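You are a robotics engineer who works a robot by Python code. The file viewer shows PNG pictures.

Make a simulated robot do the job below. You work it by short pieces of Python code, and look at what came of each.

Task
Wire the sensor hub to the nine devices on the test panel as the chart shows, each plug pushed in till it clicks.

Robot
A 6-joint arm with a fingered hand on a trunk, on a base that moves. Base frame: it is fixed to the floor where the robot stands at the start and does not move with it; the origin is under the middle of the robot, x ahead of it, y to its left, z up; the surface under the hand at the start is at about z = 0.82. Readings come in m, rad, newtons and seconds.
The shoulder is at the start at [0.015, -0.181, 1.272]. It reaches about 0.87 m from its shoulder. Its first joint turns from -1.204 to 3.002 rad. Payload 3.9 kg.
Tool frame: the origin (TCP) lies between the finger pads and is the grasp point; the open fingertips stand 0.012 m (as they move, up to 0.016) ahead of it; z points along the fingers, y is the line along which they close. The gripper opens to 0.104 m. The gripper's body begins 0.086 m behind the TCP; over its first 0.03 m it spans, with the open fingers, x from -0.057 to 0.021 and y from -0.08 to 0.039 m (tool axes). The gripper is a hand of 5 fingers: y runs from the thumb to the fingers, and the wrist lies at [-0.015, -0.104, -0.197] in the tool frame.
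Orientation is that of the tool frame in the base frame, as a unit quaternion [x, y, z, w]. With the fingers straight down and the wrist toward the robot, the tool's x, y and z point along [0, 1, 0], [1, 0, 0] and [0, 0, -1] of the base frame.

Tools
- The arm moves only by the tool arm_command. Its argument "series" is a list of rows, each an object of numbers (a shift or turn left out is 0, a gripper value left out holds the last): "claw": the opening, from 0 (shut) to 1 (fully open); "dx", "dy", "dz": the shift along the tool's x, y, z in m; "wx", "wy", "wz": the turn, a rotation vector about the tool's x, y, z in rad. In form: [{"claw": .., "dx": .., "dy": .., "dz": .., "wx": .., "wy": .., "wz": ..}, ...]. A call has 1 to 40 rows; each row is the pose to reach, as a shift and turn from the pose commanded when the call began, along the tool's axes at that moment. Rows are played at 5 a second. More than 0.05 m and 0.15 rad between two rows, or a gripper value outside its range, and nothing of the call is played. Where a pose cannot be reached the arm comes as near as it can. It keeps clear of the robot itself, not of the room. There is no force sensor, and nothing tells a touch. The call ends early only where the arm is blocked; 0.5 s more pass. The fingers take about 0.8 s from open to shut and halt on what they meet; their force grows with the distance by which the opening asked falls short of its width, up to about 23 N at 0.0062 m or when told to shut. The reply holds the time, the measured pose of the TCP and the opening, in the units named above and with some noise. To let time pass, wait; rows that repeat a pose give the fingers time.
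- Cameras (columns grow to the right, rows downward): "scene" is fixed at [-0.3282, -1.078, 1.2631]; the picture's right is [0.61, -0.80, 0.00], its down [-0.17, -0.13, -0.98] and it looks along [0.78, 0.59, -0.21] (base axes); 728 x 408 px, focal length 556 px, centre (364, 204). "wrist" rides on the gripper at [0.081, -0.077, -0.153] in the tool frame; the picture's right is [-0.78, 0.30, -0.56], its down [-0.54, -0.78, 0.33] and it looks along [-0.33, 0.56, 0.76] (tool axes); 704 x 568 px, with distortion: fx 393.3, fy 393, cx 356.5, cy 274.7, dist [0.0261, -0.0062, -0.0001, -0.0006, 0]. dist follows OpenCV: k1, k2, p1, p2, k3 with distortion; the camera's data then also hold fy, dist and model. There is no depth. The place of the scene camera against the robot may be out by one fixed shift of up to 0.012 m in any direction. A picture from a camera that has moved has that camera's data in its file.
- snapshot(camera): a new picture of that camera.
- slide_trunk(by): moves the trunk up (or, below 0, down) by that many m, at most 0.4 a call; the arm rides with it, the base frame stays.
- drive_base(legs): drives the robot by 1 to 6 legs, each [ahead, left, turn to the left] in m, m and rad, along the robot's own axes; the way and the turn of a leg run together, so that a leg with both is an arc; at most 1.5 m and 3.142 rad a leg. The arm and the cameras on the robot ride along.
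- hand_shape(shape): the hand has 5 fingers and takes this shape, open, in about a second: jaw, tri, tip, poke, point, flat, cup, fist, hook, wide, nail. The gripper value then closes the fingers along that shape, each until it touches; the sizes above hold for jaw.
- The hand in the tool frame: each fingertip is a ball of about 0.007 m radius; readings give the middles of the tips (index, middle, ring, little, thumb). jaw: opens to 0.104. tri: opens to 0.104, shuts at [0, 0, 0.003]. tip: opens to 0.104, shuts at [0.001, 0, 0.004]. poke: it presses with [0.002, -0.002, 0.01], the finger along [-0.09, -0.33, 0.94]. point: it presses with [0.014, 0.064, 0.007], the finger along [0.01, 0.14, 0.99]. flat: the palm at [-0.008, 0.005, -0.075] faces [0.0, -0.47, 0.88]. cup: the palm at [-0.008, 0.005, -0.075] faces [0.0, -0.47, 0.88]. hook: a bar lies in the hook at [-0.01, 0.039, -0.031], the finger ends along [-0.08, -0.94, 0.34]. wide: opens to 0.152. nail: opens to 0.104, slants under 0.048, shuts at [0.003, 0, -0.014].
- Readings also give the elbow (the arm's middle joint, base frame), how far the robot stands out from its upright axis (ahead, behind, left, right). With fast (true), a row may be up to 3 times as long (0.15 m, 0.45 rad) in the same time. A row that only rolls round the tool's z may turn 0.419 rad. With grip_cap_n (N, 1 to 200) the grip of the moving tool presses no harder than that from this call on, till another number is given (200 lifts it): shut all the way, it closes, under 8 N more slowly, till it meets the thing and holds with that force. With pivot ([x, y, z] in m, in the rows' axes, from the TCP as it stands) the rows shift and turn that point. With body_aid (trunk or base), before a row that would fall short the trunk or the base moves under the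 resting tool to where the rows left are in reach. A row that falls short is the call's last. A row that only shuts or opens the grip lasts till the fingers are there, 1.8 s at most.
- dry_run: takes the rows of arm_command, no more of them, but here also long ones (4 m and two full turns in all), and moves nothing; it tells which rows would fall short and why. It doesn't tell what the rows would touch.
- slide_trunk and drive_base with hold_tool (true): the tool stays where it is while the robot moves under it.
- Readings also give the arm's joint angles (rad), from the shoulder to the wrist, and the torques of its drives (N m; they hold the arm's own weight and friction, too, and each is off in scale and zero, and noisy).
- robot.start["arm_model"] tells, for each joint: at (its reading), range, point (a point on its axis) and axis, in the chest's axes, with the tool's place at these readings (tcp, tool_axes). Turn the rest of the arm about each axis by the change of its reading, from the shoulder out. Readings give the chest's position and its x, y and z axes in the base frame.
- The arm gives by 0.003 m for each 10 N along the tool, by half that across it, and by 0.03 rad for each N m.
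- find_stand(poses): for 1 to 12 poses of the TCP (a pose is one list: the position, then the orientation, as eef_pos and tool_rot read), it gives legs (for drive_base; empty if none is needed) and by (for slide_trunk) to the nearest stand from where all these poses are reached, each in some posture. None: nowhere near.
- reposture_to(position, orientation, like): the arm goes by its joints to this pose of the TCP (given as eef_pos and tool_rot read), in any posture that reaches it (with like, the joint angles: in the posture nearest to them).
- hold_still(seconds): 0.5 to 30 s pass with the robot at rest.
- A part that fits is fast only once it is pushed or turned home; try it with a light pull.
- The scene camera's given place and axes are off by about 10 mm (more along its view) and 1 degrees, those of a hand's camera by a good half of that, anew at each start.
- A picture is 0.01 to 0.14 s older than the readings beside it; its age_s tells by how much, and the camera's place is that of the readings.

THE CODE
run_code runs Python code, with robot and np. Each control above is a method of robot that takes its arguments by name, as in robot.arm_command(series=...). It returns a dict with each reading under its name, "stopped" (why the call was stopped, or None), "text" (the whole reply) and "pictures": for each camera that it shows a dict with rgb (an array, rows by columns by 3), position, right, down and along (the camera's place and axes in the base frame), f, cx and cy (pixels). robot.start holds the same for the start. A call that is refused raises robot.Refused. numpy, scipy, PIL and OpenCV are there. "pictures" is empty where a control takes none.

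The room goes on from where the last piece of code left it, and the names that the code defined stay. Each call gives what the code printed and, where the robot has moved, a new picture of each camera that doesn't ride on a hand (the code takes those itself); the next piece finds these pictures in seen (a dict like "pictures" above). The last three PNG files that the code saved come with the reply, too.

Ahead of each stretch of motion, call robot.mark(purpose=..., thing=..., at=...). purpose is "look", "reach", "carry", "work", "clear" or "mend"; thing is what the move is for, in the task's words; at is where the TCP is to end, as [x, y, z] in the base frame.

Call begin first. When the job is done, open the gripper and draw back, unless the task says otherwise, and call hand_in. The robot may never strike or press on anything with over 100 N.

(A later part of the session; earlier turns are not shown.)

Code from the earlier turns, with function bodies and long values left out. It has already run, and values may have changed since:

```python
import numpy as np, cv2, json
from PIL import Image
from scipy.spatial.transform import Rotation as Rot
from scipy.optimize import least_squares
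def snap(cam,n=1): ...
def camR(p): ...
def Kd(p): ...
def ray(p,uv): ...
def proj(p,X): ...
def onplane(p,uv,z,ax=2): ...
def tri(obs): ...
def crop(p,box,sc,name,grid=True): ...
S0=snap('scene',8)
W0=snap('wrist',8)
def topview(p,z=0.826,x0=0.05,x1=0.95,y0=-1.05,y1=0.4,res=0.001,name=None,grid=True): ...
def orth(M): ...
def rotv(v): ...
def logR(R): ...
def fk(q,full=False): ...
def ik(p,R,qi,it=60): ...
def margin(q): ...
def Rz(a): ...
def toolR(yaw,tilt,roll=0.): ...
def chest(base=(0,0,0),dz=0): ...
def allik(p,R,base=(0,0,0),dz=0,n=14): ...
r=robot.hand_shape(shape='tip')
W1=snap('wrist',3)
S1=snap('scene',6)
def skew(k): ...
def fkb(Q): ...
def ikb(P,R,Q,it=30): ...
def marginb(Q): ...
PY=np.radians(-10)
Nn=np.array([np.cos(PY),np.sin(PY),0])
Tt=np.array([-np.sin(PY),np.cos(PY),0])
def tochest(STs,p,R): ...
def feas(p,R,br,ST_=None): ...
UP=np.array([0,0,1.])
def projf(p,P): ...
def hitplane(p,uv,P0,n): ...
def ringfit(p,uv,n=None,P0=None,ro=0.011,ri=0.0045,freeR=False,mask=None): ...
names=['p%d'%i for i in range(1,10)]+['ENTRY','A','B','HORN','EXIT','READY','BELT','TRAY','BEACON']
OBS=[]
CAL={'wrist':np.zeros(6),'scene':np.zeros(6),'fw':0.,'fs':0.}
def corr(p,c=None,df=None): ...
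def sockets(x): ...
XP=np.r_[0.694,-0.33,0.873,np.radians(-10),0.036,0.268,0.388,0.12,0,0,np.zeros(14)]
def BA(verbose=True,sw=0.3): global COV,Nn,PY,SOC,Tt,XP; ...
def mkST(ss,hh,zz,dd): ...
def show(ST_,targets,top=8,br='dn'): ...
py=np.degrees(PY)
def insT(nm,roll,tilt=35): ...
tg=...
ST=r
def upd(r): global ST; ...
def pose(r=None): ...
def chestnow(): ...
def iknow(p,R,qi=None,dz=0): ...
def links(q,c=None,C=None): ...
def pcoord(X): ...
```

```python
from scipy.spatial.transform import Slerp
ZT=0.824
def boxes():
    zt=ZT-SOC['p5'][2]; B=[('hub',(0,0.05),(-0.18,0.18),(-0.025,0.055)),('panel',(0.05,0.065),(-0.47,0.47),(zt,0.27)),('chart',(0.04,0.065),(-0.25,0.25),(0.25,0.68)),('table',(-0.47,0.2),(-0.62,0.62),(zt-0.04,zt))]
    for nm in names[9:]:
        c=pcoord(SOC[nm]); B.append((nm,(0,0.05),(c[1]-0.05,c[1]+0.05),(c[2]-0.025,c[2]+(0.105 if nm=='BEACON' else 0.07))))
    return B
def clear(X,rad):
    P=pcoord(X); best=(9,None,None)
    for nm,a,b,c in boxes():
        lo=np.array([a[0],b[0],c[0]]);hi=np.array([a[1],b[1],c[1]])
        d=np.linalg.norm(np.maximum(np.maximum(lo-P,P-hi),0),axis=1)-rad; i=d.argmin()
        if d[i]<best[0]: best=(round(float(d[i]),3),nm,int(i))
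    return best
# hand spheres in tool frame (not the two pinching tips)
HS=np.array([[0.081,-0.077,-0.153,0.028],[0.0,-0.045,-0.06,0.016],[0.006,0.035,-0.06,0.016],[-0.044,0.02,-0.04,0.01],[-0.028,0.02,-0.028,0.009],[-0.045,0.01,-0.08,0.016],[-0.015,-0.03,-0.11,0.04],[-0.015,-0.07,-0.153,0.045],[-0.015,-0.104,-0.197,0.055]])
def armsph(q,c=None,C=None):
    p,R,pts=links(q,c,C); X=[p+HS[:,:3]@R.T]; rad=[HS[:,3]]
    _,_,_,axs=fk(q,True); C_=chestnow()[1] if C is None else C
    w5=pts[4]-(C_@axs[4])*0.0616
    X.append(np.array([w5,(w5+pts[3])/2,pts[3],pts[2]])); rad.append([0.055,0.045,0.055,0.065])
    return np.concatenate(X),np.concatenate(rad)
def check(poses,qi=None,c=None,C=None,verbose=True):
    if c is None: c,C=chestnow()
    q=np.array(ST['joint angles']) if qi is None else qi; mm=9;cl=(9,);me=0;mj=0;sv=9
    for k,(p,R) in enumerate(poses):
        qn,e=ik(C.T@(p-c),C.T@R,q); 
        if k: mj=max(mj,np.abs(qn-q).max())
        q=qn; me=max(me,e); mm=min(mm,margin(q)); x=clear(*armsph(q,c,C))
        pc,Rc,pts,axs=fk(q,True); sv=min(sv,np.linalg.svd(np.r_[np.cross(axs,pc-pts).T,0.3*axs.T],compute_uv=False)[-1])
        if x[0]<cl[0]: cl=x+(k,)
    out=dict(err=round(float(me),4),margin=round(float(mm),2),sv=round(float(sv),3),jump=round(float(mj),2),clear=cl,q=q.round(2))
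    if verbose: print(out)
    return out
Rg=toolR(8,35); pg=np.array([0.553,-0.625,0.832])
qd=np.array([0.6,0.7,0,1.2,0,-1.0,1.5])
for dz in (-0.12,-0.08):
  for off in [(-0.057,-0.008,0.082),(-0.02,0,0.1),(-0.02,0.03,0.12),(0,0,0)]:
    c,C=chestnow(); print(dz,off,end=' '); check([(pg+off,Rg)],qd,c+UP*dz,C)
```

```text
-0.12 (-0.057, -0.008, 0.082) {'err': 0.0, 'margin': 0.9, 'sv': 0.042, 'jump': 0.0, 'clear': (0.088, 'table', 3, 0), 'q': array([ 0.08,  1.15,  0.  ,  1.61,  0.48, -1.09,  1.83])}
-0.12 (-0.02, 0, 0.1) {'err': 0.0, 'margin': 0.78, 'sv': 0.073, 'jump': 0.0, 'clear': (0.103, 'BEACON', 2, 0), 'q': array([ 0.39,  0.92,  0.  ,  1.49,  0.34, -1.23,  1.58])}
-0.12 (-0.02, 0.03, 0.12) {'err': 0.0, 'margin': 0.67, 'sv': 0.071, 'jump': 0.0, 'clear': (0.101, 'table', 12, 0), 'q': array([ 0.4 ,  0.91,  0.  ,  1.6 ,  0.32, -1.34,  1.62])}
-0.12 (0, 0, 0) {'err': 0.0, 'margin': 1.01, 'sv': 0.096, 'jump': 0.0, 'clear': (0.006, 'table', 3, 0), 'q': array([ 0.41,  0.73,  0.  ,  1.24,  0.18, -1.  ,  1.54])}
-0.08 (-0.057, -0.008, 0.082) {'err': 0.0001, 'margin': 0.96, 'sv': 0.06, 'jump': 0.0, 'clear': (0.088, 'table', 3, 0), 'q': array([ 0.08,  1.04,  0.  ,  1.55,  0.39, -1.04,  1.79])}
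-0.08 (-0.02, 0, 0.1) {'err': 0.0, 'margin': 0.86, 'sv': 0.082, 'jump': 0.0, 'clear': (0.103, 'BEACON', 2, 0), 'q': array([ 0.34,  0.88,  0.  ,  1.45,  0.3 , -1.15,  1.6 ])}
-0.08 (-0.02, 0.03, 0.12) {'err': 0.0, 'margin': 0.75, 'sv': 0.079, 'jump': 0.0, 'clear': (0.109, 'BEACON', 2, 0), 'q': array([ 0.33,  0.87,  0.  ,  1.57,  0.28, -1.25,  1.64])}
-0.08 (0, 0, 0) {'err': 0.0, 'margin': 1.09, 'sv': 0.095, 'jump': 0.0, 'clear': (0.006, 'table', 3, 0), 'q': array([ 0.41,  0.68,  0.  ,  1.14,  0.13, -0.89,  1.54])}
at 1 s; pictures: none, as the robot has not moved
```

```python
tp=pg+np.array([-0.035,0.02,0.10+0.12])
qg,e=iknow(tp,Rg,qd); print(qg,e)
cl=[]
for u in np.linspace(0,1,21):
    q=np.array(ST['joint angles'])*(1-u)+qg*u; cl.append(clear(*armsph(q))[0])
print(cl, pcoord(tp))
if e<1e-3 and min(cl)>0.07:
    robot.mark(purpose='reach',thing='plug of the blue lead',at=pg.tolist())
    r=upd(robot.reposture_to(position=tp.tolist(),orientation=Rot.from_matrix(Rg).as_quat().tolist(),like=qg.tolist())); print(r['text'])
    W2=snap('wrist',3); Image.fromarray(W2['rgb']).resize((1408,1136),Image.BICUBIC).save('a.png')
```

```text
[ 0.2688  0.9882  0.      1.6264  0.3742 -1.2553  1.7016] 6.776972532847044e-05
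[0.176, 0.17, 0.167, 0.169, 0.164, 0.158, 0.153, 0.151, 0.149, 0.149, 0.149, 0.151, 0.153, 0.149, 0.146, 0.142, 0.137, 0.132, 0.128, 0.124, 0.122] [-0.1212 -0.3007  0.1778]
time_s: 4.7
eef_pos: [0.518, -0.6049, 1.0521]
tool_rot: [0.952, 0.066, 0.3, -0.02]
finger_gap: 0.1042
shape: tip
fingertips: [[0.0005, 0.0579, 0.0019], [-0.0087, -0.0033, -0.0469], [-0.0246, -0.0075, -0.0555], [-0.037, -0.0089, -0.0617], [-0.0005, -0.0602, 0.0022]]
joint angles: [0.276, 0.986, 0.0, 1.648, 0.365, -1.278, 1.707]
joint torques: [10.0, 13.08, -0.15, 3.75, -1.18, 0.45, -0.15]
elbow: [0.089, -0.4596, 1.1013]
trunk travel left (down, up): [-0.375, 0.082]
robot x, y, heading: [0.002, -0.0031, -0.0]
stands out: [0.538, 0.284, 0.284, 0.671]
chest position: [-0.0242, -0.004, 1.269]
chest axes: [[0.9998, 0.0001, -0.0207], [0.0, 1.0, 0.0041], [0.0207, -0.0041, 0.9998]]
at 5 s; pictures: scene, a.png
```

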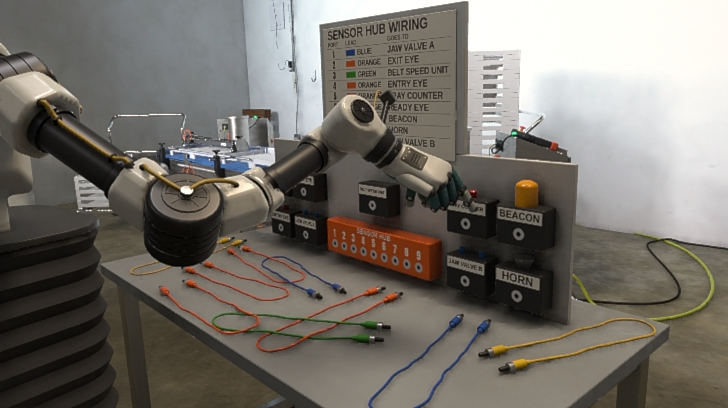

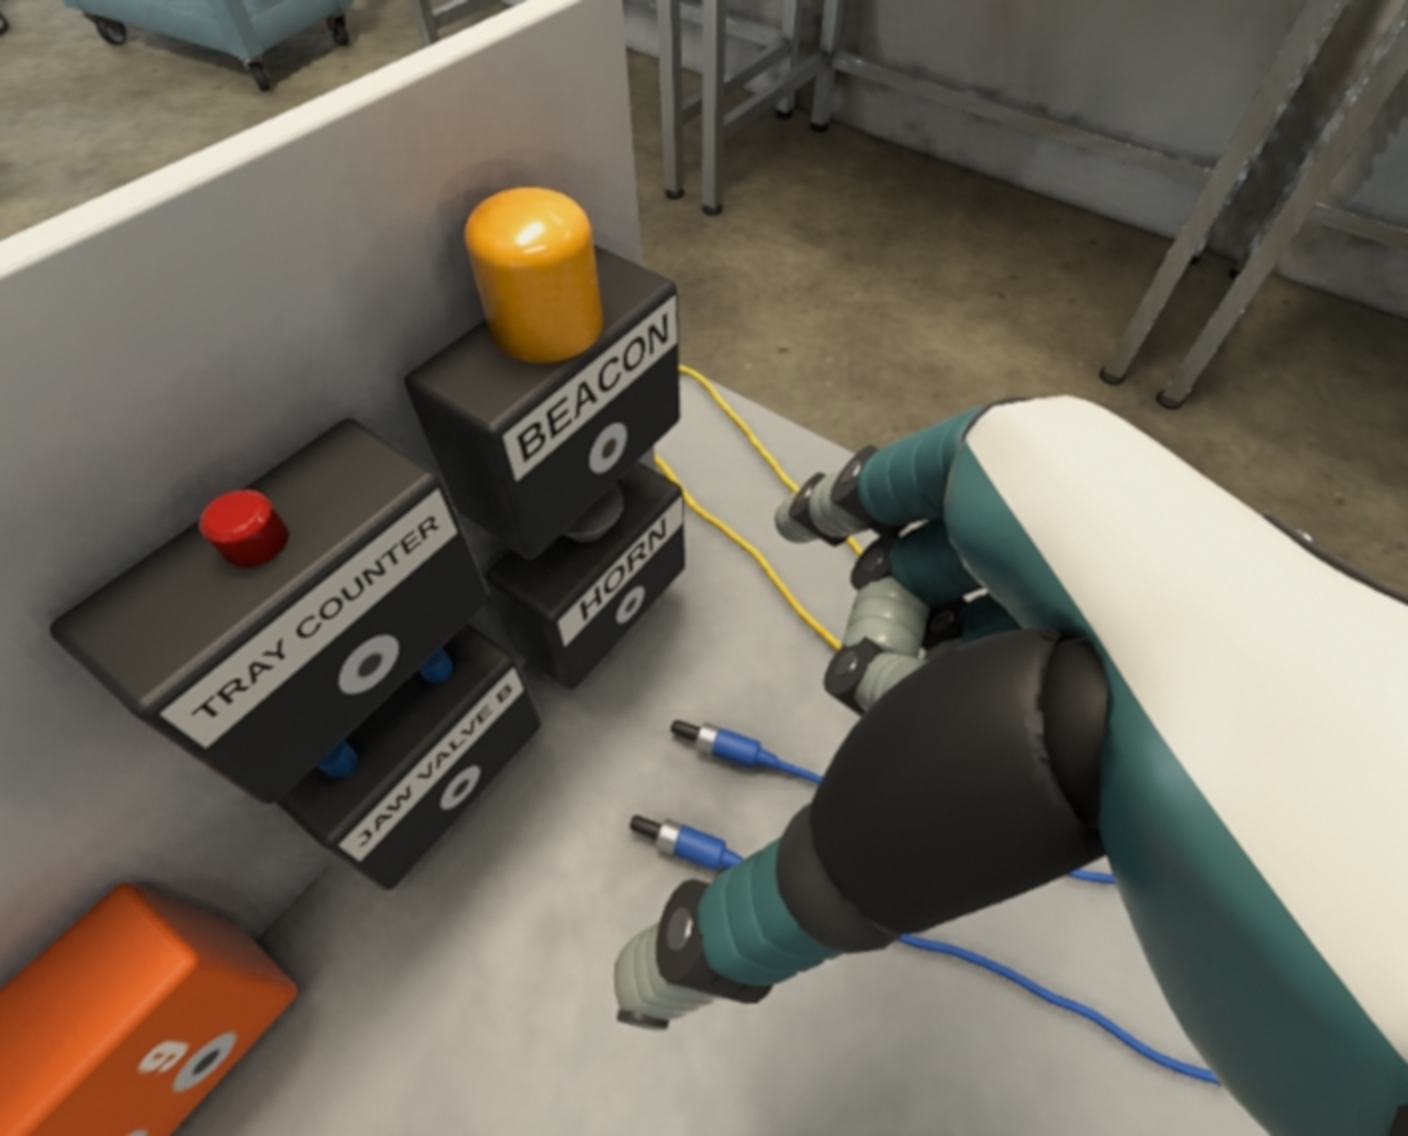

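```python
def addview(p,only=None,skip=(),verbose=True,maxrel=0.13,add=True):
    q=corr(p); out={}
    for nm in names:
        if (only and nm not in only) or nm in skip: continue
        d=SOC[nm]-q['position']
        if d@q['along']<0.05 or d@Nn/np.linalg.norm(d)<0.12: continue
        uv=projf(q,SOC[nm])
        if not(10<uv[0]<694 and 10<uv[1]<558): continue
        o=ringfit(q,uv,P0=SOC[nm],ro=0.01125,ri=0.0043)
        if o is None: continue
        if np.abs(o['x'][:2]).max()>2:
            o=ringfit(q,o['uv'],P0=SOC[nm],ro=0.01125,ri=0.0043)
            if o is None: continue
        ok=o['rel']<maxrel and o['c'][1]>25 and o['x'][2]<1.6
        if verbose: print(nm,'d px',(o['uv']-uv).round(2),'rel %.2f'%o['rel'],'c %.0f'%o['c'][1],'OK' if ok else '--')
        if ok:
            out[nm]=o['uv']
            if add: OBS.append(('wrist',p,nm,o['uv']))
    return out
addview(W2)
r=upd(robot.slide_trunk(by=-0.12)); print(r['text'])
W3=snap('wrist',3); Image.fromarray(W3['rgb']).resize((1408,1136),Image.BICUBIC).save('a.png')
addview(W3)
```

```text
p9 d px [  7.31 -11.02] rel 0.02 c -745 --
B d px [ 11.51 -10.02] rel 0.53 c -57 --
HORN d px [-6.29  6.99] rel 1.16 c -29 --
TRAY d px [ 2.39 11.51] rel 0.08 c 94 OK
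BEACON d px [2.2  9.56] rel 0.08 c 95 OK
time_s: 6.8
eef_pos: [0.5182, -0.6037, 0.9334]
tool_rot: [0.952, 0.064, 0.299, -0.02]
finger_gap: 0.1042
shape: tip
fingertips: [[0.0005, 0.0579, 0.0019], [-0.0087, -0.0033, -0.0469], [-0.0246, -0.0075, -0.0555], [-0.037, -0.0089, -0.0617], [-0.0005, -0.0602, 0.0022]]
joint angles: [0.136, 1.21, 0.0, 1.751, 0.489, -1.185, 1.927]
joint torques: [8.54, 13.68, 0.06, 2.21, -1.46, 0.46, -0.18]
elbow: [0.0715, -0.489, 1.0312]
trunk travel left (down, up): [-0.255, 0.202]
robot x, y, heading: [0.002, -0.0031, -0.0]
stands out: [0.538, 0.284, 0.284, 0.671]
chest position: [-0.0002, -0.0045, 1.1513]
chest axes: [[0.9941, 0.0005, -0.1082], [0.0, 1.0, 0.0041], [0.1082, -0.0041, 0.9941]]
B d px [ 17.32 -13.2 ] rel 0.57 c -60 --
HORN d px [-11.7   12.56] rel 0.59 c -55 --
TRAY d px [ 7.81 19.94] rel 0.12 c 100 OK
BEACON d px [ 6.04 15.57] rel 0.10 c 102 OK
at 7 s; pictures: scene, a.png
```

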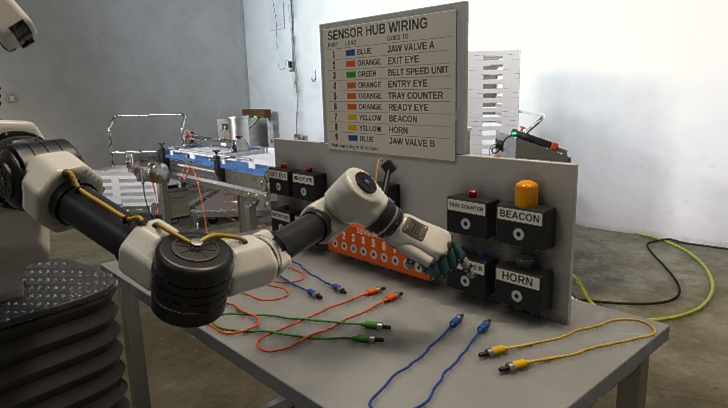

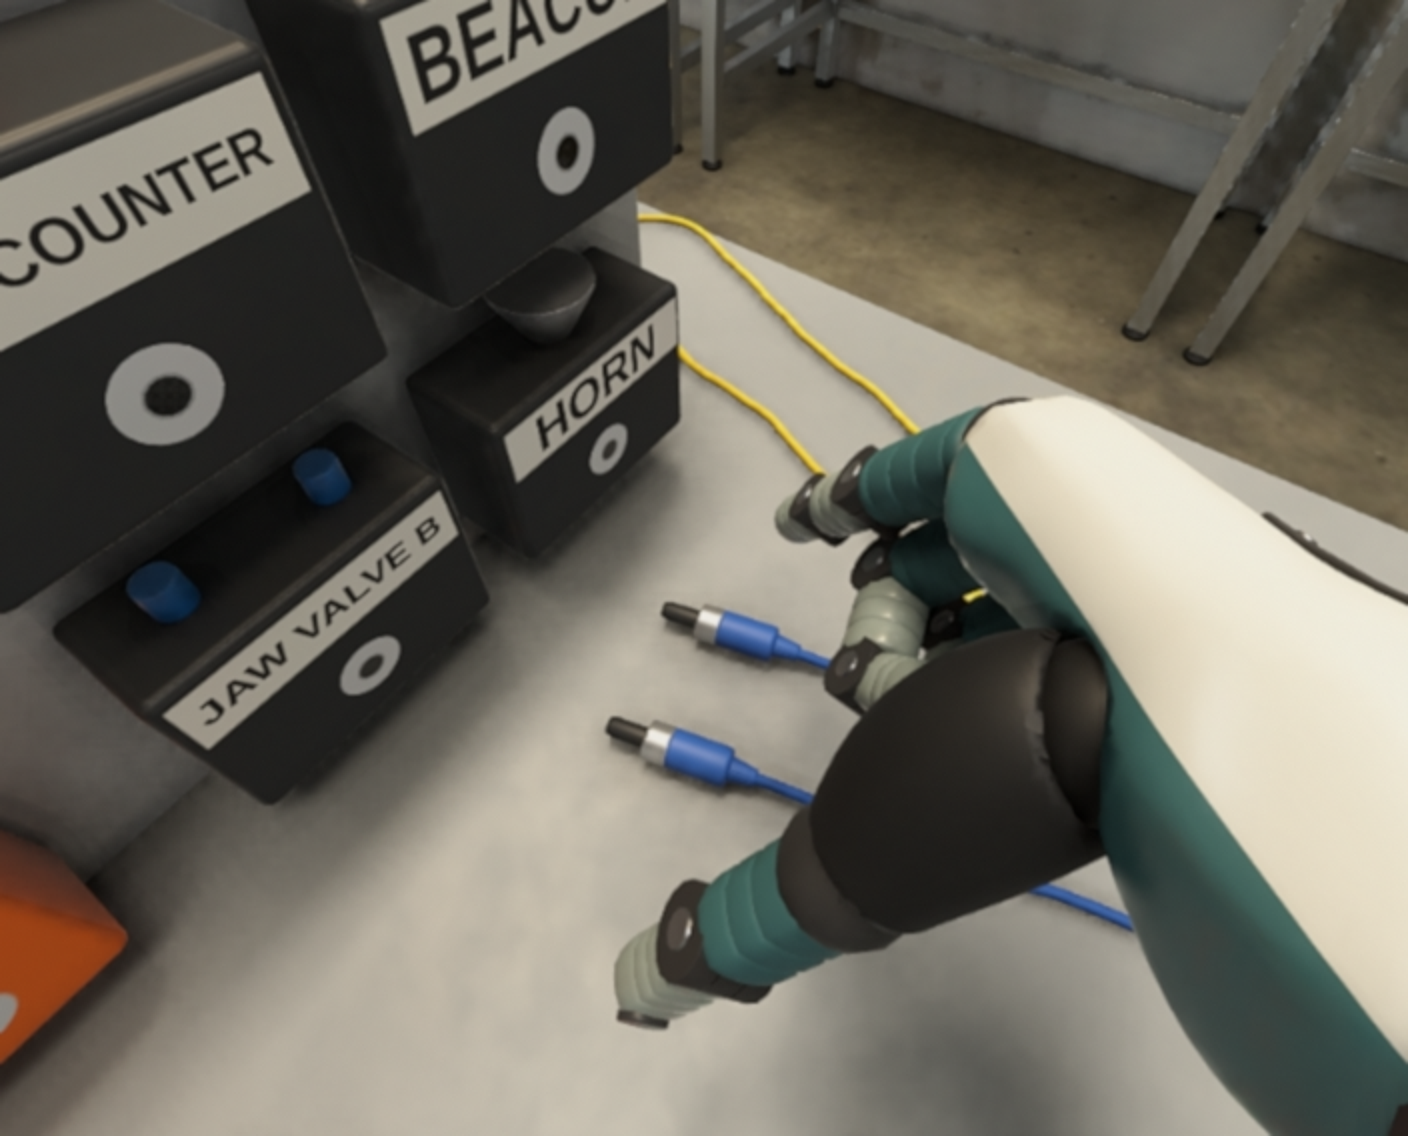

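```python
import inspect
def BA(verbose=True,sw=0.25):
    global XP,SOC,Nn,Tt,PY,COV,py
    views={}
    for cam,p,nm,uv in OBS: views.setdefault(id(p) if p is not None else 0,[p if p is not None else S1,[],[]]); v=views[id(p) if p is not None else 0]; v[1].append(nm); v[2].append(uv)
    V=list(views.values()); nw=sum(v[0] is not S1 for v in V)
    def f(x,det=False):
        so,n,t=sockets(x); r=[];k=0;dd=[]
        for p,nms,uvs in V:
            if p is S1: q=corr(p,x[16:22],x[23]); s=0.08
            else:
                e=x[24+6*k:30+6*k];k+=1; q=corr(p,x[10:16]+e,x[22]); s=sw; r.append(e/np.r_[[2e-4]*3,[6e-4]*3])
            d=projf(q,np.array([so[m] for m in nms]))-np.array(uvs); r.append(d.ravel()/s); dd.append(d)
        if det: return dd
        r+= [x[10:13]/0.006,x[13:16]/0.01,x[16:19]/0.012,x[19:22]/0.02,x[22:24]/0.002,x[8:10]/0.0003,(x[4:8]-[0.036,0.27,0.39,0.12])/[2e-5,2e-4,2e-4,1e-4]]
        return np.concatenate(r)
    x0=np.r_[XP[:24],np.zeros(6*nw)]
    so=least_squares(f,x0,x_scale=1e-3,loss='soft_l1',f_scale=2); XP=so.x[:24].copy()
    COV=np.linalg.inv(so.jac.T@so.jac); sd=np.sqrt(np.diag(COV))
    SOC,Nn,Tt=sockets(XP); PY=XP[3]; py=np.degrees(PY); CAL.update(wrist=XP[10:16].copy(),scene=XP[16:22].copy(),fw=XP[22],fs=XP[23])
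    if verbose:
        print('panel',XP[:10],'yaw',np.degrees(PY)); print('sd',sd[:10]); print('wrist',XP[10:16],'sd',sd[10:16]); print('scene',XP[16:22],XP[22:24])
        print('rms',[round(float(np.sqrt((d**2).mean())),2) for d in f(so.x,True)]); print('view err mm/mrad',(so.x[24:].reshape(-1,6)*1e3).round(1)[-6:])
BA(False)
OBS=[o for o in OBS if o[1] is not W2 and o[1] is not W3]
addview(W2); addview(W3); BA()
crop(W3,(290,285,430,410),9,'a.png')
crop(W3,(40,160,125,235),10,'b.png')
crop(snap('scene',6),(320,140,500,300),7,'c.png')
```

```text
p9 d px [-1.61  0.64] rel 0.06 c 98 OK
B d px [-0.82  0.03] rel 0.05 c 96 OK
HORN d px [-0.73  0.04] rel 0.05 c 96 OK
TRAY d px [-0.9  -0.49] rel 0.04 c 96 OK
BEACON d px [-0.76 -0.31] rel 0.04 c 97 OK
B d px [0.97 1.11] rel 0.06 c 98 OK
HORN d px [0.83 0.9 ] rel 0.05 c 101 OK
TRAY d px [1.28 0.61] rel 0.06 c 101 OK
BEACON d px [1.17 0.63] rel 0.05 c 104 OK
panel [ 0.6938 -0.3243  0.8721 -0.1832  0.036   0.27    0.39    0.12    0.     -0.0001] yaw -10.497274483773069
sd [0.002  0.0018 0.005  0.0032 0.     0.0001 0.0002 0.0001 0.0001 0.0001]
wrist [-0.0072 -0.0022 -0.002   0.0007 -0.0005 -0.0064] sd [0.0011 0.0012 0.0053 0.0011 0.0022 0.0026]
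scene [ 0.0022 -0.0006 -0.0013  0.0015 -0.0016  0.0279] [-0.0001 -0.0002]
rms [0.03, 0.07, 0.08, 0.1]
view err mm/mrad [[ 0.  -0.  -0.  -0.  -0.1  0.2]
 [ 0.3  0.3  0.  -0.5  0.9 -0.4]
 [-0.3 -0.3 -0.   0.5 -0.7  0.2]]
at 7 s; pictures: a.png, b.png, c.png
```

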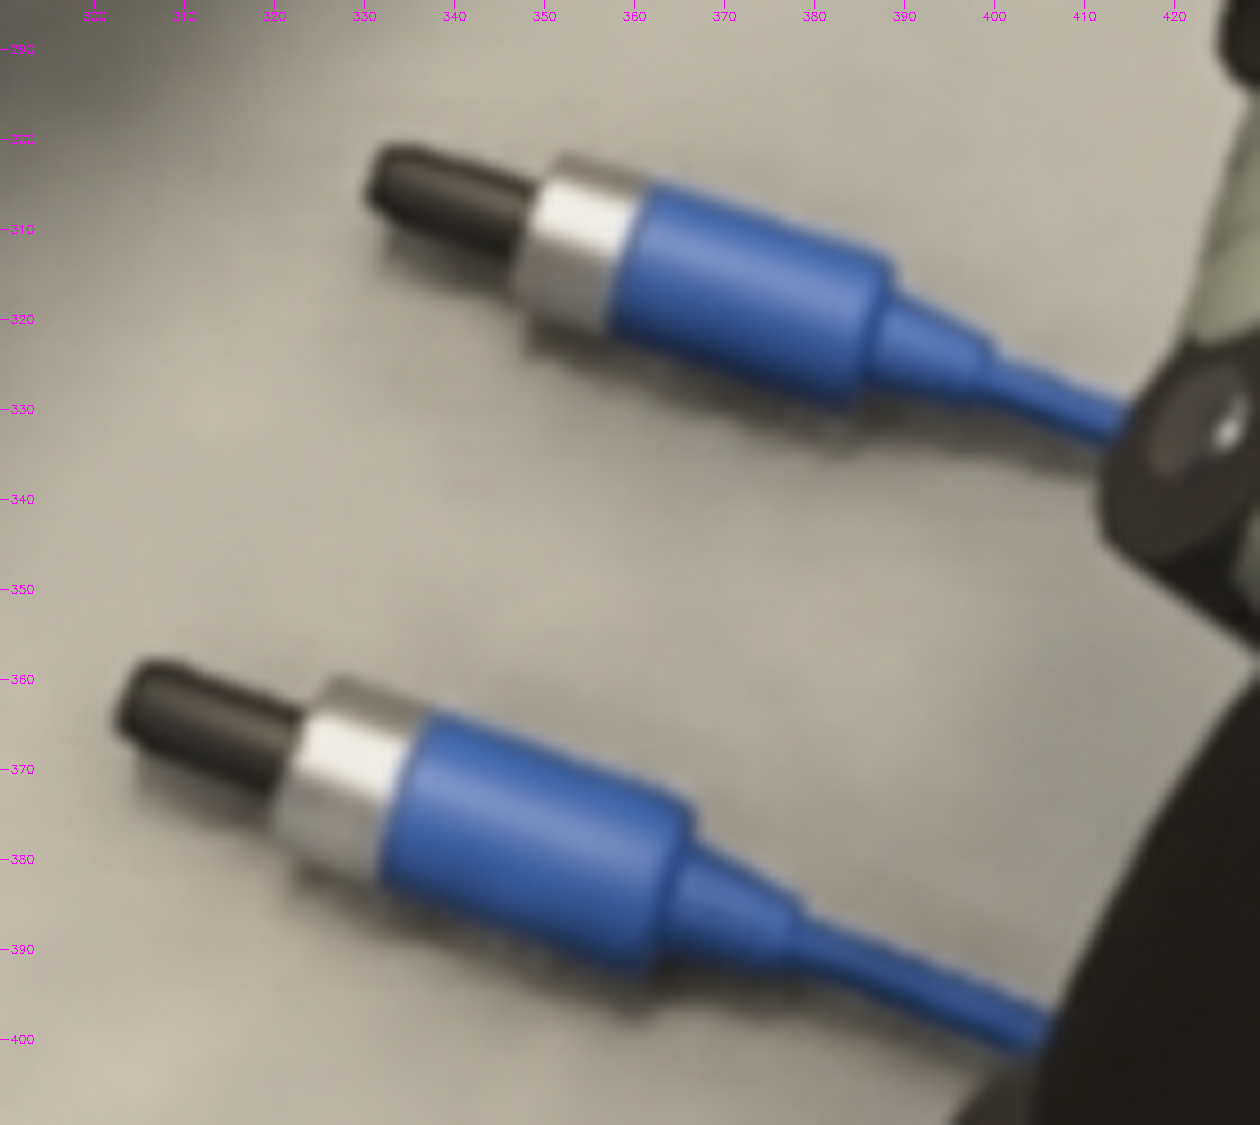

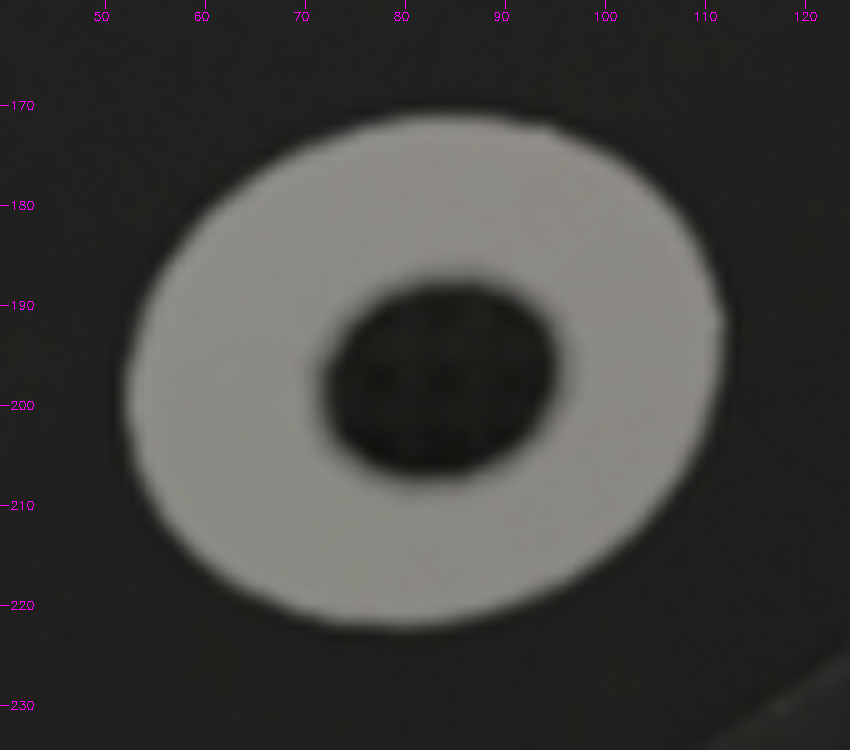

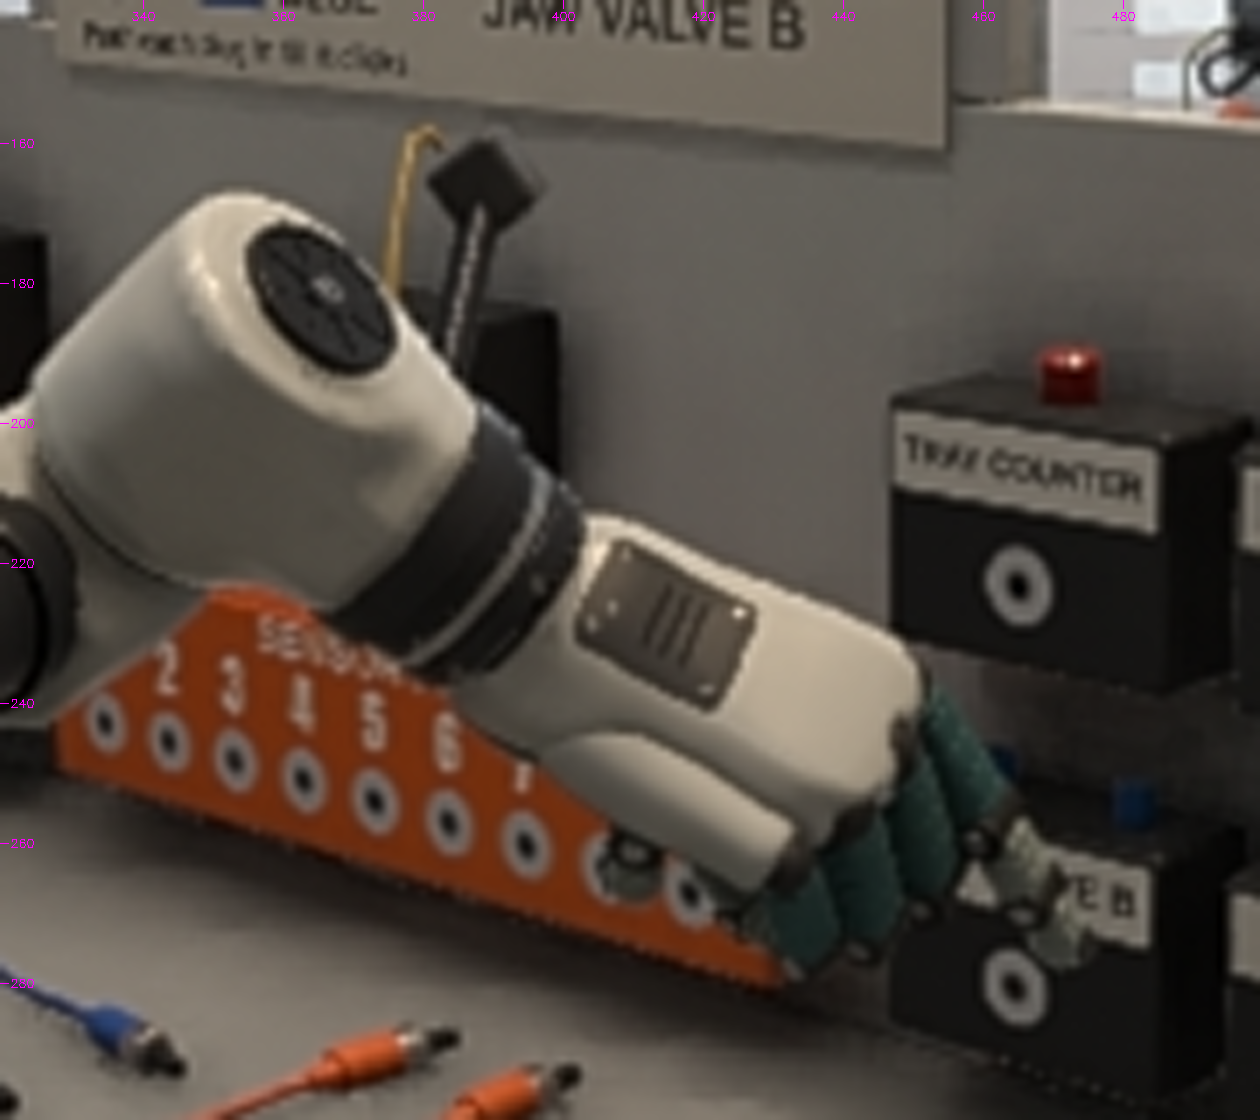

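```python
# plug model: s measured from the collar front (s=0) forward positive; mm
PD=dict(pinL=13.,pinR=3.5,colL=8.,R=7.,bodL=22.,relL=10.,relR0=4.3,relR1=3.)
def segs(D):
    b=-D['colL']-D['bodL']
    return [('pin',[(D['pinL'],D['pinR']-0.9),(D['pinL']-1.2,D['pinR']),(0,D['pinR'])]),('col',[(0,D['R']),(-D['colL'],D['R'])]),('bod',[(-D['colL'],D['R']),(b+0.8,D['R']),(b,D['R']-0.8)]),('rel',[(b,D['relR0']),(b-D['relL'],D['relR1'])])]
_A=np.arange(40)*2*np.pi/40
def circ(C,d,s,r):
    a=np.cross(d,UP if abs(d[2])<0.9 else [1,0,0]); a/=np.linalg.norm(a); b=np.cross(d,a)
    return C+d*s*1e-3+r*1e-3*(np.cos(_A)[:,None]*a+np.sin(_A)[:,None]*b)
def render(p,C,d,box,D=None,ssn=6):
    D=D or PD; x0,y0,x1,y1=box; lab=np.zeros(((y1-y0)*ssn,(x1-x0)*ssn),np.uint8)
    sg=segs(D); sc=(p['position']-C)@d*1e3
    dist=lambda g: 0 if g[1][-1][0]<=sc<=g[1][0][0] else min(abs(sc-g[1][0][0]),abs(sc-g[1][-1][0]))
    for g in sorted(sg,key=lambda g:-dist(g)):
        uv=projf(p,np.concatenate([circ(C,d,s,r) for s,r in g[1]]))
        pts=((uv-[x0,y0]+.5)*ssn-.5); h=cv2.convexHull(pts.astype(np.float32))[:,0]
        cv2.fillConvexPoly(lab,np.round(h*16).astype(np.int32),{'pin':1,'col':2,'bod':3,'rel':3}[g[0]],cv2.LINE_8,4)
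    return [cv2.resize((lab==k).astype(np.float32),(x1-x0,y1-y0),interpolation=cv2.INTER_AREA) for k in (1,2,3)]
def softmask(rgb,col):
    I=rgb.astype(np.float32); R_,G_,B_=I[...,0],I[...,1],I[...,2]; L=I.mean(-1)
    if col=='blue': c=(B_-R_)/(B_+R_+20); m=(c-0.0)/0.16
    elif col=='orange': c=(R_-G_)/(R_+G_+20); m=(c-0.07)/0.13
    elif col=='green': c=(G_-R_)/(G_+R_+20); m=(c-0.01)/0.13
    elif col=='yellow': c=(G_-B_)/(G_+B_+20); m=(c-0.12)/0.2
    return np.clip(m,0,1)
def dirv(yaw,pitch=0.): return np.array([np.cos(yaw)*np.cos(pitch),np.sin(yaw)*np.cos(pitch),np.sin(pitch)])
class PView:
    def __init__(s,p,C,d,col,pad=9,valid=None,pinw=0.7,dark=(70,110)):
        s.p=p; uv=projf(p,np.concatenate([circ(C,d,15,5),circ(C,d,0,8),circ(C,d,-32,8),circ(C,d,-42,5)]))
        H,W=p['rgb'].shape[:2]; lo=np.maximum(np.floor(uv.min(0)-pad-4).astype(int),0); hi=np.minimum(np.ceil(uv.max(0)+pad+4).astype(int),[W,H])
        s.box=(lo[0],lo[1],hi[0],hi[1]); s.im=p['rgb'][lo[1]:hi[1],lo[0]:hi[0]]
        s.mc=softmask(s.im,col); L=s.im.astype(np.float32).max(-1); s.mp=np.clip((dark[1]-L)/(dark[1]-dark[0]),0,1)*(1-s.mc)
        s.valid=np.ones(s.mc.shape,bool) if valid is None else valid[lo[1]:hi[1],lo[0]:hi[0]].copy(); s.pinw=pinw; s.setw(C,d,pad)
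    def setw(s,C,d,pad):
        a,b,c=render(s.p,C,d,s.box); k=cv2.getStructuringElement(cv2.MORPH_ELLIPSE,(2*pad+1,2*pad+1))
        s.wc=(cv2.dilate((c>0.1).astype(np.uint8),k)>0)&s.valid; s.wp=(cv2.dilate((a>0.1).astype(np.uint8),k)>0)&s.valid&(cv2.dilate((b>0.1).astype(np.uint8),np.ones((3,3),np.uint8))==0)
        # leave out the cable behind the boot
        u0,u1=projf(s.p,np.array([C-d*0.038,C])); g=np.stack(np.meshgrid(np.arange(s.box[0],s.box[2]),np.arange(s.box[1],s.box[3])),-1)
        s.wc&=((g-u0)@(u1-u0))>0
    def res(s,C,d,sig,D=None):
        a,b,c=render(s.p,C,d,s.box,D); g=lambda M,z:cv2.GaussianBlur(M,(0,0),z)
        return np.r_[(g(c,np.hypot(sig,0.5))-g(s.mc,sig))[s.wc],s.pinw*(g(a,np.hypot(sig,0.5))-g(s.mp,sig))[s.wp]]
    def draw(s,C,d,sc=8,D=None):
        im=cv2.resize(s.im,None,fx=sc,fy=sc,interpolation=cv2.INTER_CUBIC); 
        for g in segs(D or PD):
            uv=projf(s.p,np.concatenate([circ(C,d,a,r) for a,r in g[1]])); pts=((uv-s.box[:2]+.5)*sc-.5)
            cv2.polylines(im,[np.round(cv2.convexHull(pts.astype(np.float32))).astype(np.int32)],True,(0,255,255),1,cv2.LINE_AA)
        return im
def numjac(f,h):
    return lambda x:np.stack([(f(x+e)-f(x-e))/(2*hh) for e,hh in zip(np.diag(h),h)],1)
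def tile(ims,name):
    H=max(i.shape[0] for i in ims); Image.fromarray(np.concatenate([np.pad(i,((0,H-i.shape[0]),(0,6),(0,0))) for i in ims],1)).save(name)
q2,q3=corr(W2),corr(W3)
Cs=[tri([(q2,(329.5,415.5)),(q3,(321.5,368.5)),(corr(S1),(459,318.5))]),tri([(q2,(349,368)),(q3,(348,309.5))])]; print(Cs)
keys=['pinL','pinR','colL','R','bodL']
ims=[]
for uvc in [(321.5,368.5),(348,309.5)]:
    C=onplane(q3,np.array(uvc),0.829); d=dirv(np.radians(8))
    VV=[PView(q2,C,d,'blue'),PView(q3,C,d,'blue')]
    x=np.r_[C*1e3,8.,0.,[PD[k] for k in keys]]
    for sig,pad in [(2,7),(0.7,3)]:
        def f(x):
            D=dict(PD,**dict(zip(keys,x[5:]))); return np.concatenate([v.res(x[:3]*1e-3,dirv(*np.radians(x[3:5])),sig,D) for v in VV]+[[x[4]*1.0,(x[2]-829)*0.2]])
        for v in VV: v.setw(x[:3]*1e-3,dirv(*np.radians(x[3:5])),pad)
        x=least_squares(f,x,jac=numjac(f,np.r_[.2,.2,.2,.5,.5,[.2]*5]),max_nfev=15).x
    print(x.round(2)); D=dict(PD,**dict(zip(keys,x[5:])))
    ims+= [VV[1].draw(x[:3]*1e-3,dirv(*np.radians(x[3:5])),8,D)]
tile(ims,'a.png')
```

```text
[(array([ 0.5625, -0.6211,  0.8275]), [np.float64(0.0007029896060500112), np.float64(0.0002769280001654574), np.float64(0.00046111107174241333)]), (array([ 0.5664, -0.6731,  0.8308]), [np.float64(0.0004281097717575824), np.float64(0.00042810977175758436)])]
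[ 562.85 -621.52  825.18    5.91    0.01   14.      4.14   10.42    7.6    24.53]
[ 566.67 -674.87  826.46    7.08   -0.17   14.3     4.6     9.45    7.55   24.  ]
at 7 s; pictures: a.png
```

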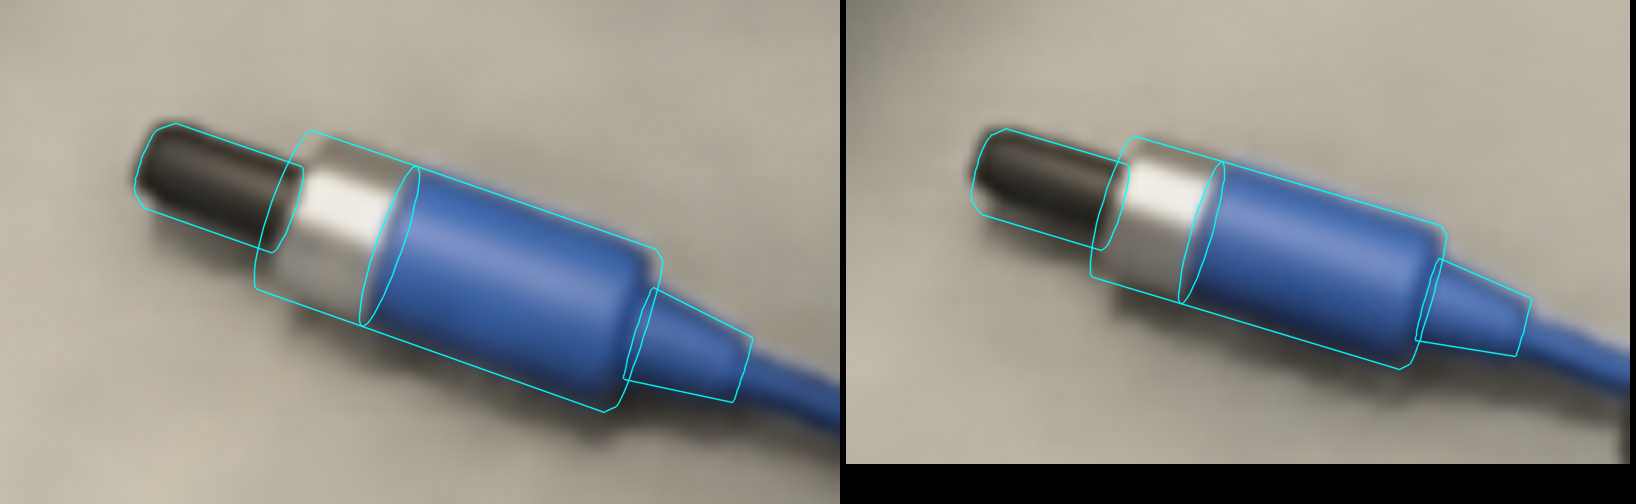

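```python
PD.update(pinL=15.,pinR=4.,colL=9.,R=7.5,bodL=24.)
def overlay_tips(p,r,box,sc,idx=(0,4),rad=0.007,extra=[]):
    q=corr(p); im=crop(p,box,sc,None); P,R=pose(r)
    for X in [P+R@np.array(r['fingertips'][i]) for i in idx]+extra:
        uv=projf(q,X); rr=rad*q['f']/((X-q['position'])@q['along'])
        cv2.circle(im,tuple(np.round(((uv-box[:2]+.5)*sc)).astype(int).tolist()),int(rr*sc),(0,255,255),1,cv2.LINE_AA)
    return im
S3=snap('scene',6)
r1={'eef_pos':[0.4752,-0.3233,1.0651],'tool_rot':[0.707,0.707,0.0,-0.001],'fingertips':[[0.001,0.0576,0.0023],0,0,0,[-0.0003,-0.0595,0.0017]]}
tile([overlay_tips(S1,r1,(275,160,340,205),14),overlay_tips(S3,ST,(400,245,485,290),12)],'a.png')
tile([overlay_tips(W3,ST,(370,215,450,290),10),overlay_tips(W3,ST,(290,430,390,530),8)],'b.png')
```

```text
at 7 s; pictures: a.png, b.png
```

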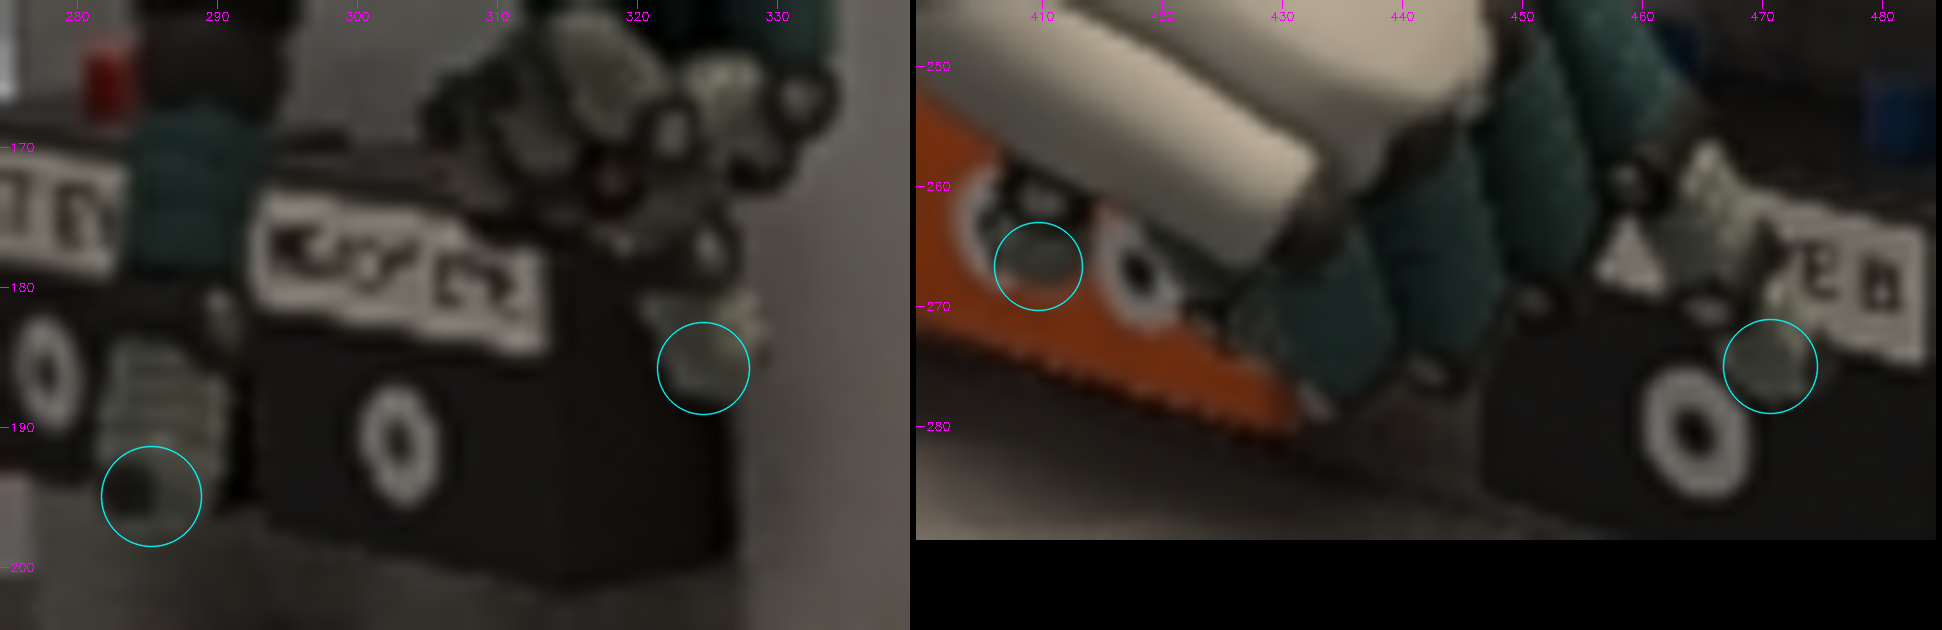

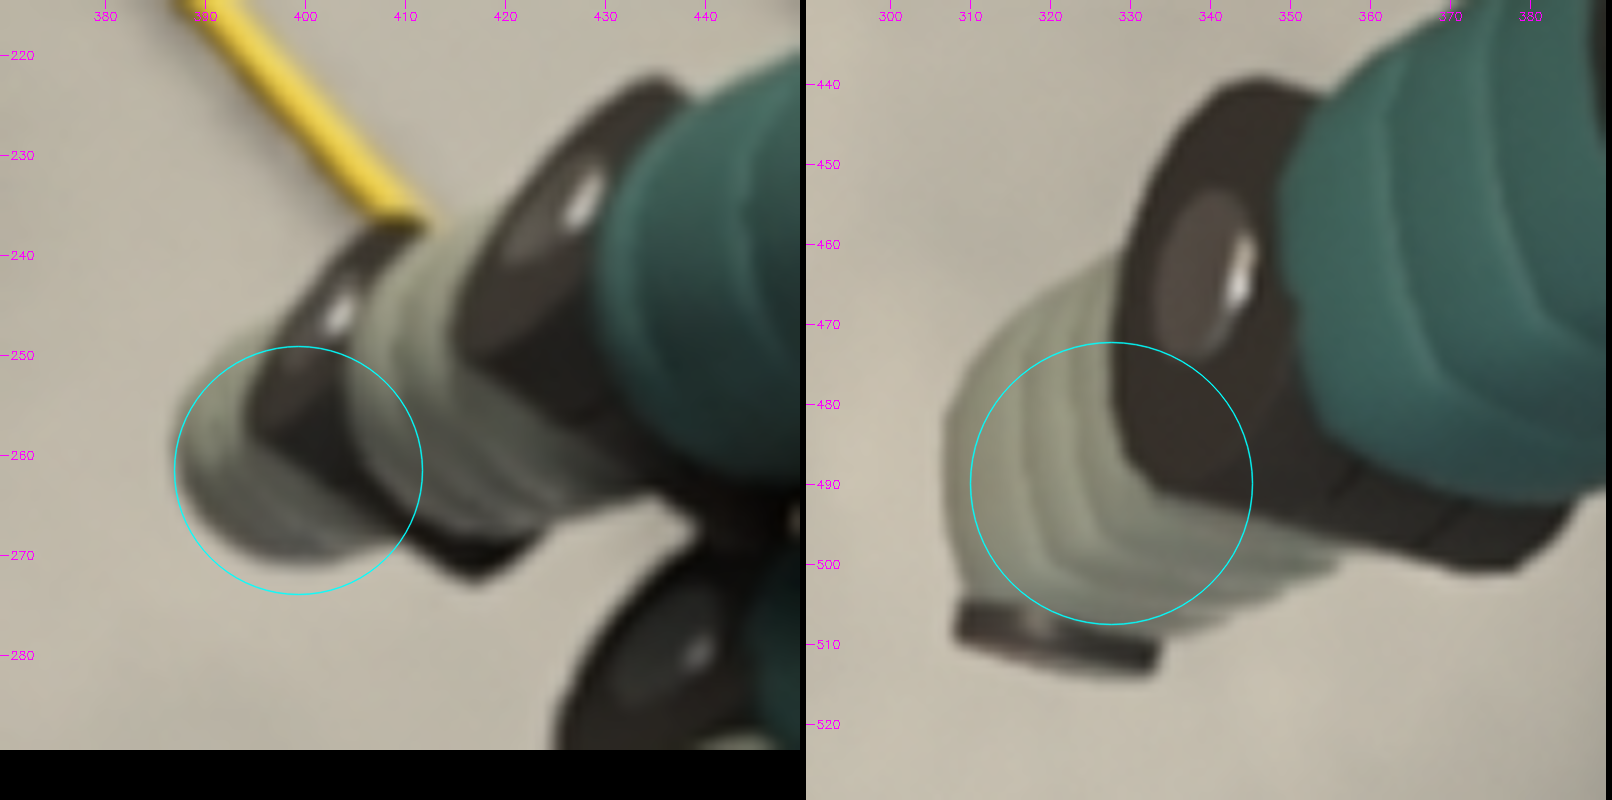

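```python
print([q['position'] for q in W3['_all']],[q['along'] for q in W3['_all']])
P,R=pose(); qs=corr(S3)
for nm,uv,xx in [('little',(433,279.5),-0.047),('ring',(443,277.3),-0.031),('mid',(451,271),-0.012)]:
    X=hitplane(qs,np.array(uv,float),P+R[:,0]*xx,R[:,0]); print(nm,(X-P)@R,'height',(X-P)[2])
# nominal camera mount in tool frame (from start)
def toolfromcam(p):
    raw=p.get('_raw',p); Rt=camR(raw)@MR.T; return raw['position']-Rt@MP,Rt
P_,R_=pose(); MR=R_.T@camR(W3); MP=R_.T@(W3['position']-P_); print(MP,MR.T)
for W,rr in [(W0,robot.start)]:
    P_,R_=pose(rr); print(R_.T@(W['position']-P_),(R_.T@camR(W)).T)
def plan(way,start=None,vmax=0.04,wmax=0.12,claw=None,amax=0.012,vend=None):
    """way: list of (p,R). Smooth path with rounded corners -> list of poses (5 per s)"""
    start=pose() if start is None else start
    W=[start]+list(way); Ps=np.array([w[0] for w in W],float); Rs=Rot.from_matrix([w[1] for w in W])
    L=np.array([max(np.linalg.norm(Ps[i+1]-Ps[i]),(Rs[i+1]*Rs[i].inv()).magnitude()*vmax/wmax,1e-6) for i in range(len(W)-1)]); cs=np.r_[0,np.cumsum(L)]
    sl=Slerp(cs,Rs); at=lambda s:(np.array([np.interp(s,cs,Ps[:,k]) for k in range(3)]),sl(np.clip(s,0,cs[-1])).as_matrix())
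    def sm(s):
        for i in range(1,len(W)-1):
            r=min(0.4*L[i-1],0.4*L[i],0.05)
            if abs(s-cs[i])<r:
                u=(s-cs[i]+r)/(2*r); a,b,c=at(cs[i]-r),at(cs[i]),at(cs[i]+r); w=[(1-u)**2,2*u*(1-u),u*u]
                return w[0]*a[0]+w[1]*b[0]+w[2]*c[0], rotv(w[0]*logR(a[1]@b[1].T)+w[2]*logR(c[1]@b[1].T))@b[1]
        return at(s)
    ve=amax if vend is None else vend
    for n in range(1,200):
        k=np.arange(n); v=np.minimum(np.minimum(vmax,amax*(k+1)),ve*(n-k))
        if v.sum()>=cs[-1]-1e-9: break
    v*=cs[-1]/v.sum()
    return [sm(s) for s in np.cumsum(v)]
CMD=None
def play(poses,claw=None,start=None,chk=True,minclear=0.0,**kw):
    global CMD
    start=pose() if start is None else start
    if chk:
        o=check(poses,verbose=False)
        if o['err']>0.002 or o['clear'][0]<minclear or o['margin']<0.03 or o['jump']>0.6: print('NOT PLAYED',o); raise RuntimeError('path')
    cl=[claw]*len(poses) if claw is None or np.isscalar(claw) else list(claw)
    for a in range(0,len(poses),40):
        rows=[]
        for (p,R),c in zip(poses[a:a+40],cl[a:a+40]):
            d=start[1].T@(p-start[0]); w=logR(start[1].T@R); row=dict(zip(['dx','dy','dz','wx','wy','wz'],map(float,np.r_[d,w])))
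            if c is not None: row['claw']=float(c)
            rows.append(row)
        r=upd(robot.arm_command(series=rows,**kw)); start=poses[a:a+40][-1]
        if r['stopped']: print('STOPPED',r['text']); CMD=None; raise RuntimeError('stopped')
    CMD=poses[-1]; P,R=pose(); 
    print('t %.1f pos'%r['time_s'],P,'err mm',((P-CMD[0])*1e3).round(1),'mrad',(logR(R@CMD[1].T)*1e3).round(0),'gap',r['finger_gap'])
    return r
def fitplug_table(p,C,yaw,col,z=None,valid=None,name='a.png',pad0=9,dark=(70,110)):
    z=ZP if z is None else z; q=corr(p); v=PView(q,np.r_[C[:2],z],dirv(np.radians(yaw)),col,pad=pad0,valid=valid,dark=dark); x=np.r_[C[0]*1e3,C[1]*1e3,yaw]
    g=lambda x:(np.r_[x[:2]*1e-3,z],dirv(np.radians(x[2])))
    for sig,pad in [(3,pad0),(1.5,5),(0.7,3)]:
        v.setw(*g(x),pad); f=lambda x:v.res(*g(x),sig)
        x=least_squares(f,x,jac=numjac(f,[.2,.2,.5]),max_nfev=15).x
    im=v.draw(*g(x),6)
    if name: Image.fromarray(im).save(name)
    print('plug',g(x)[0],'yaw %.1f'%x[2],'rms %.3f'%np.sqrt(np.mean(f(x)**2)))
    return g(x)[0],x[2]
ZP=0.8285
C,yw=fitplug_table(W3,np.array([0.5625,-0.621]),6,'blue')
TIPC=np.array([0.0005,0,0.004]); SG=-0.021; TILT=35
def grasp_pose(C,yw,dz=0.0007,tilt=None,sg=None):
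    R=toolR(yw,TILT if tilt is None else tilt); return C+dirv(np.radians(yw))*(SG if sg is None else sg)+UP*dz-R@TIPC,R
gp,gR=grasp_pose(C,yw); print(gp)
ps=plan([(gp+UP*0.035,gR)],vmax=0.03)
robot.mark(purpose='reach',thing='plug of the blue lead',at=gp.tolist())
r=play(ps,claw=np.linspace(0.85,0.32,len(ps))); print(r['text'])
W4=snap('wrist',3); Image.fromarray(W4['rgb']).resize((1408,1136),Image.BICUBIC).save('b.png')
```

```text
[array([ 0.4872, -0.5312,  1.1047]), array([ 0.4872, -0.5312,  1.1047]), array([ 0.4872, -0.5312,  1.1047])] [array([ 0.237 , -0.527 , -0.8162]), array([ 0.237 , -0.527 , -0.8162]), array([ 0.237 , -0.527 , -0.8162])]
little [-0.047   0.0115 -0.0366] height 0.0031652114523146313
ring [-0.031   0.0218 -0.0242] height 0.0021621569559471254
mid [-0.012   0.0295 -0.0194] height 0.009026650066241482
[ 0.0807 -0.076  -0.1526] [[-0.7763  0.2996 -0.5546]
 [-0.5359 -0.7769  0.3305]
 [-0.3319  0.5538  0.7637]]
[ 0.0806 -0.0745 -0.1519] [[-0.7759  0.2957 -0.5572]
 [-0.5354 -0.7758  0.3339]
 [-0.3335  0.5574  0.7603]]
plug [ 0.5605 -0.6205  0.8285] yaw 6.2 rms 0.101
[ 0.5369 -0.6231  0.8322]
t 8.0 pos [ 0.5367 -0.6237  0.8651] err mm [-0.2 -0.6 -2.1] mrad [1. 3. 7.] gap 0.0454
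time_s: 8.0
eef_pos: [0.5367, -0.6237, 0.8651]
tool_rot: [0.953, 0.055, 0.299, -0.018]
finger_gap: 0.0454
shape: tip
fingertips: [[0.0008, 0.0271, 0.0044], [-0.0087, -0.0033, -0.0469], [-0.0246, -0.0075, -0.0555], [-0.0355, -0.0085, -0.0614], [0.0006, -0.0312, 0.0034]]
joint angles: [0.305, 0.916, 0.0, 1.518, 0.288, -1.124, 1.714]
joint torques: [10.35, 12.56, -0.17, 4.7, -1.31, 0.47, -0.13]
elbow: [0.1066, -0.4459, 0.9536]
joints allow a turn about the tool's z of: [1.571, -1.047]
trunk travel left (down, up): [-0.255, 0.202]
robot x, y, heading: [0.002, -0.0031, -0.0]
stands out: [0.554, 0.284, 0.284, 0.675]
chest position: [0.0002, -0.0046, 1.1513]
chest axes: [[0.9941, 0.0005, -0.1085], [0.0, 1.0, 0.0041], [0.1085, -0.0041, 0.9941]]
at 8 s; pictures: scene, a.png, b.png
```

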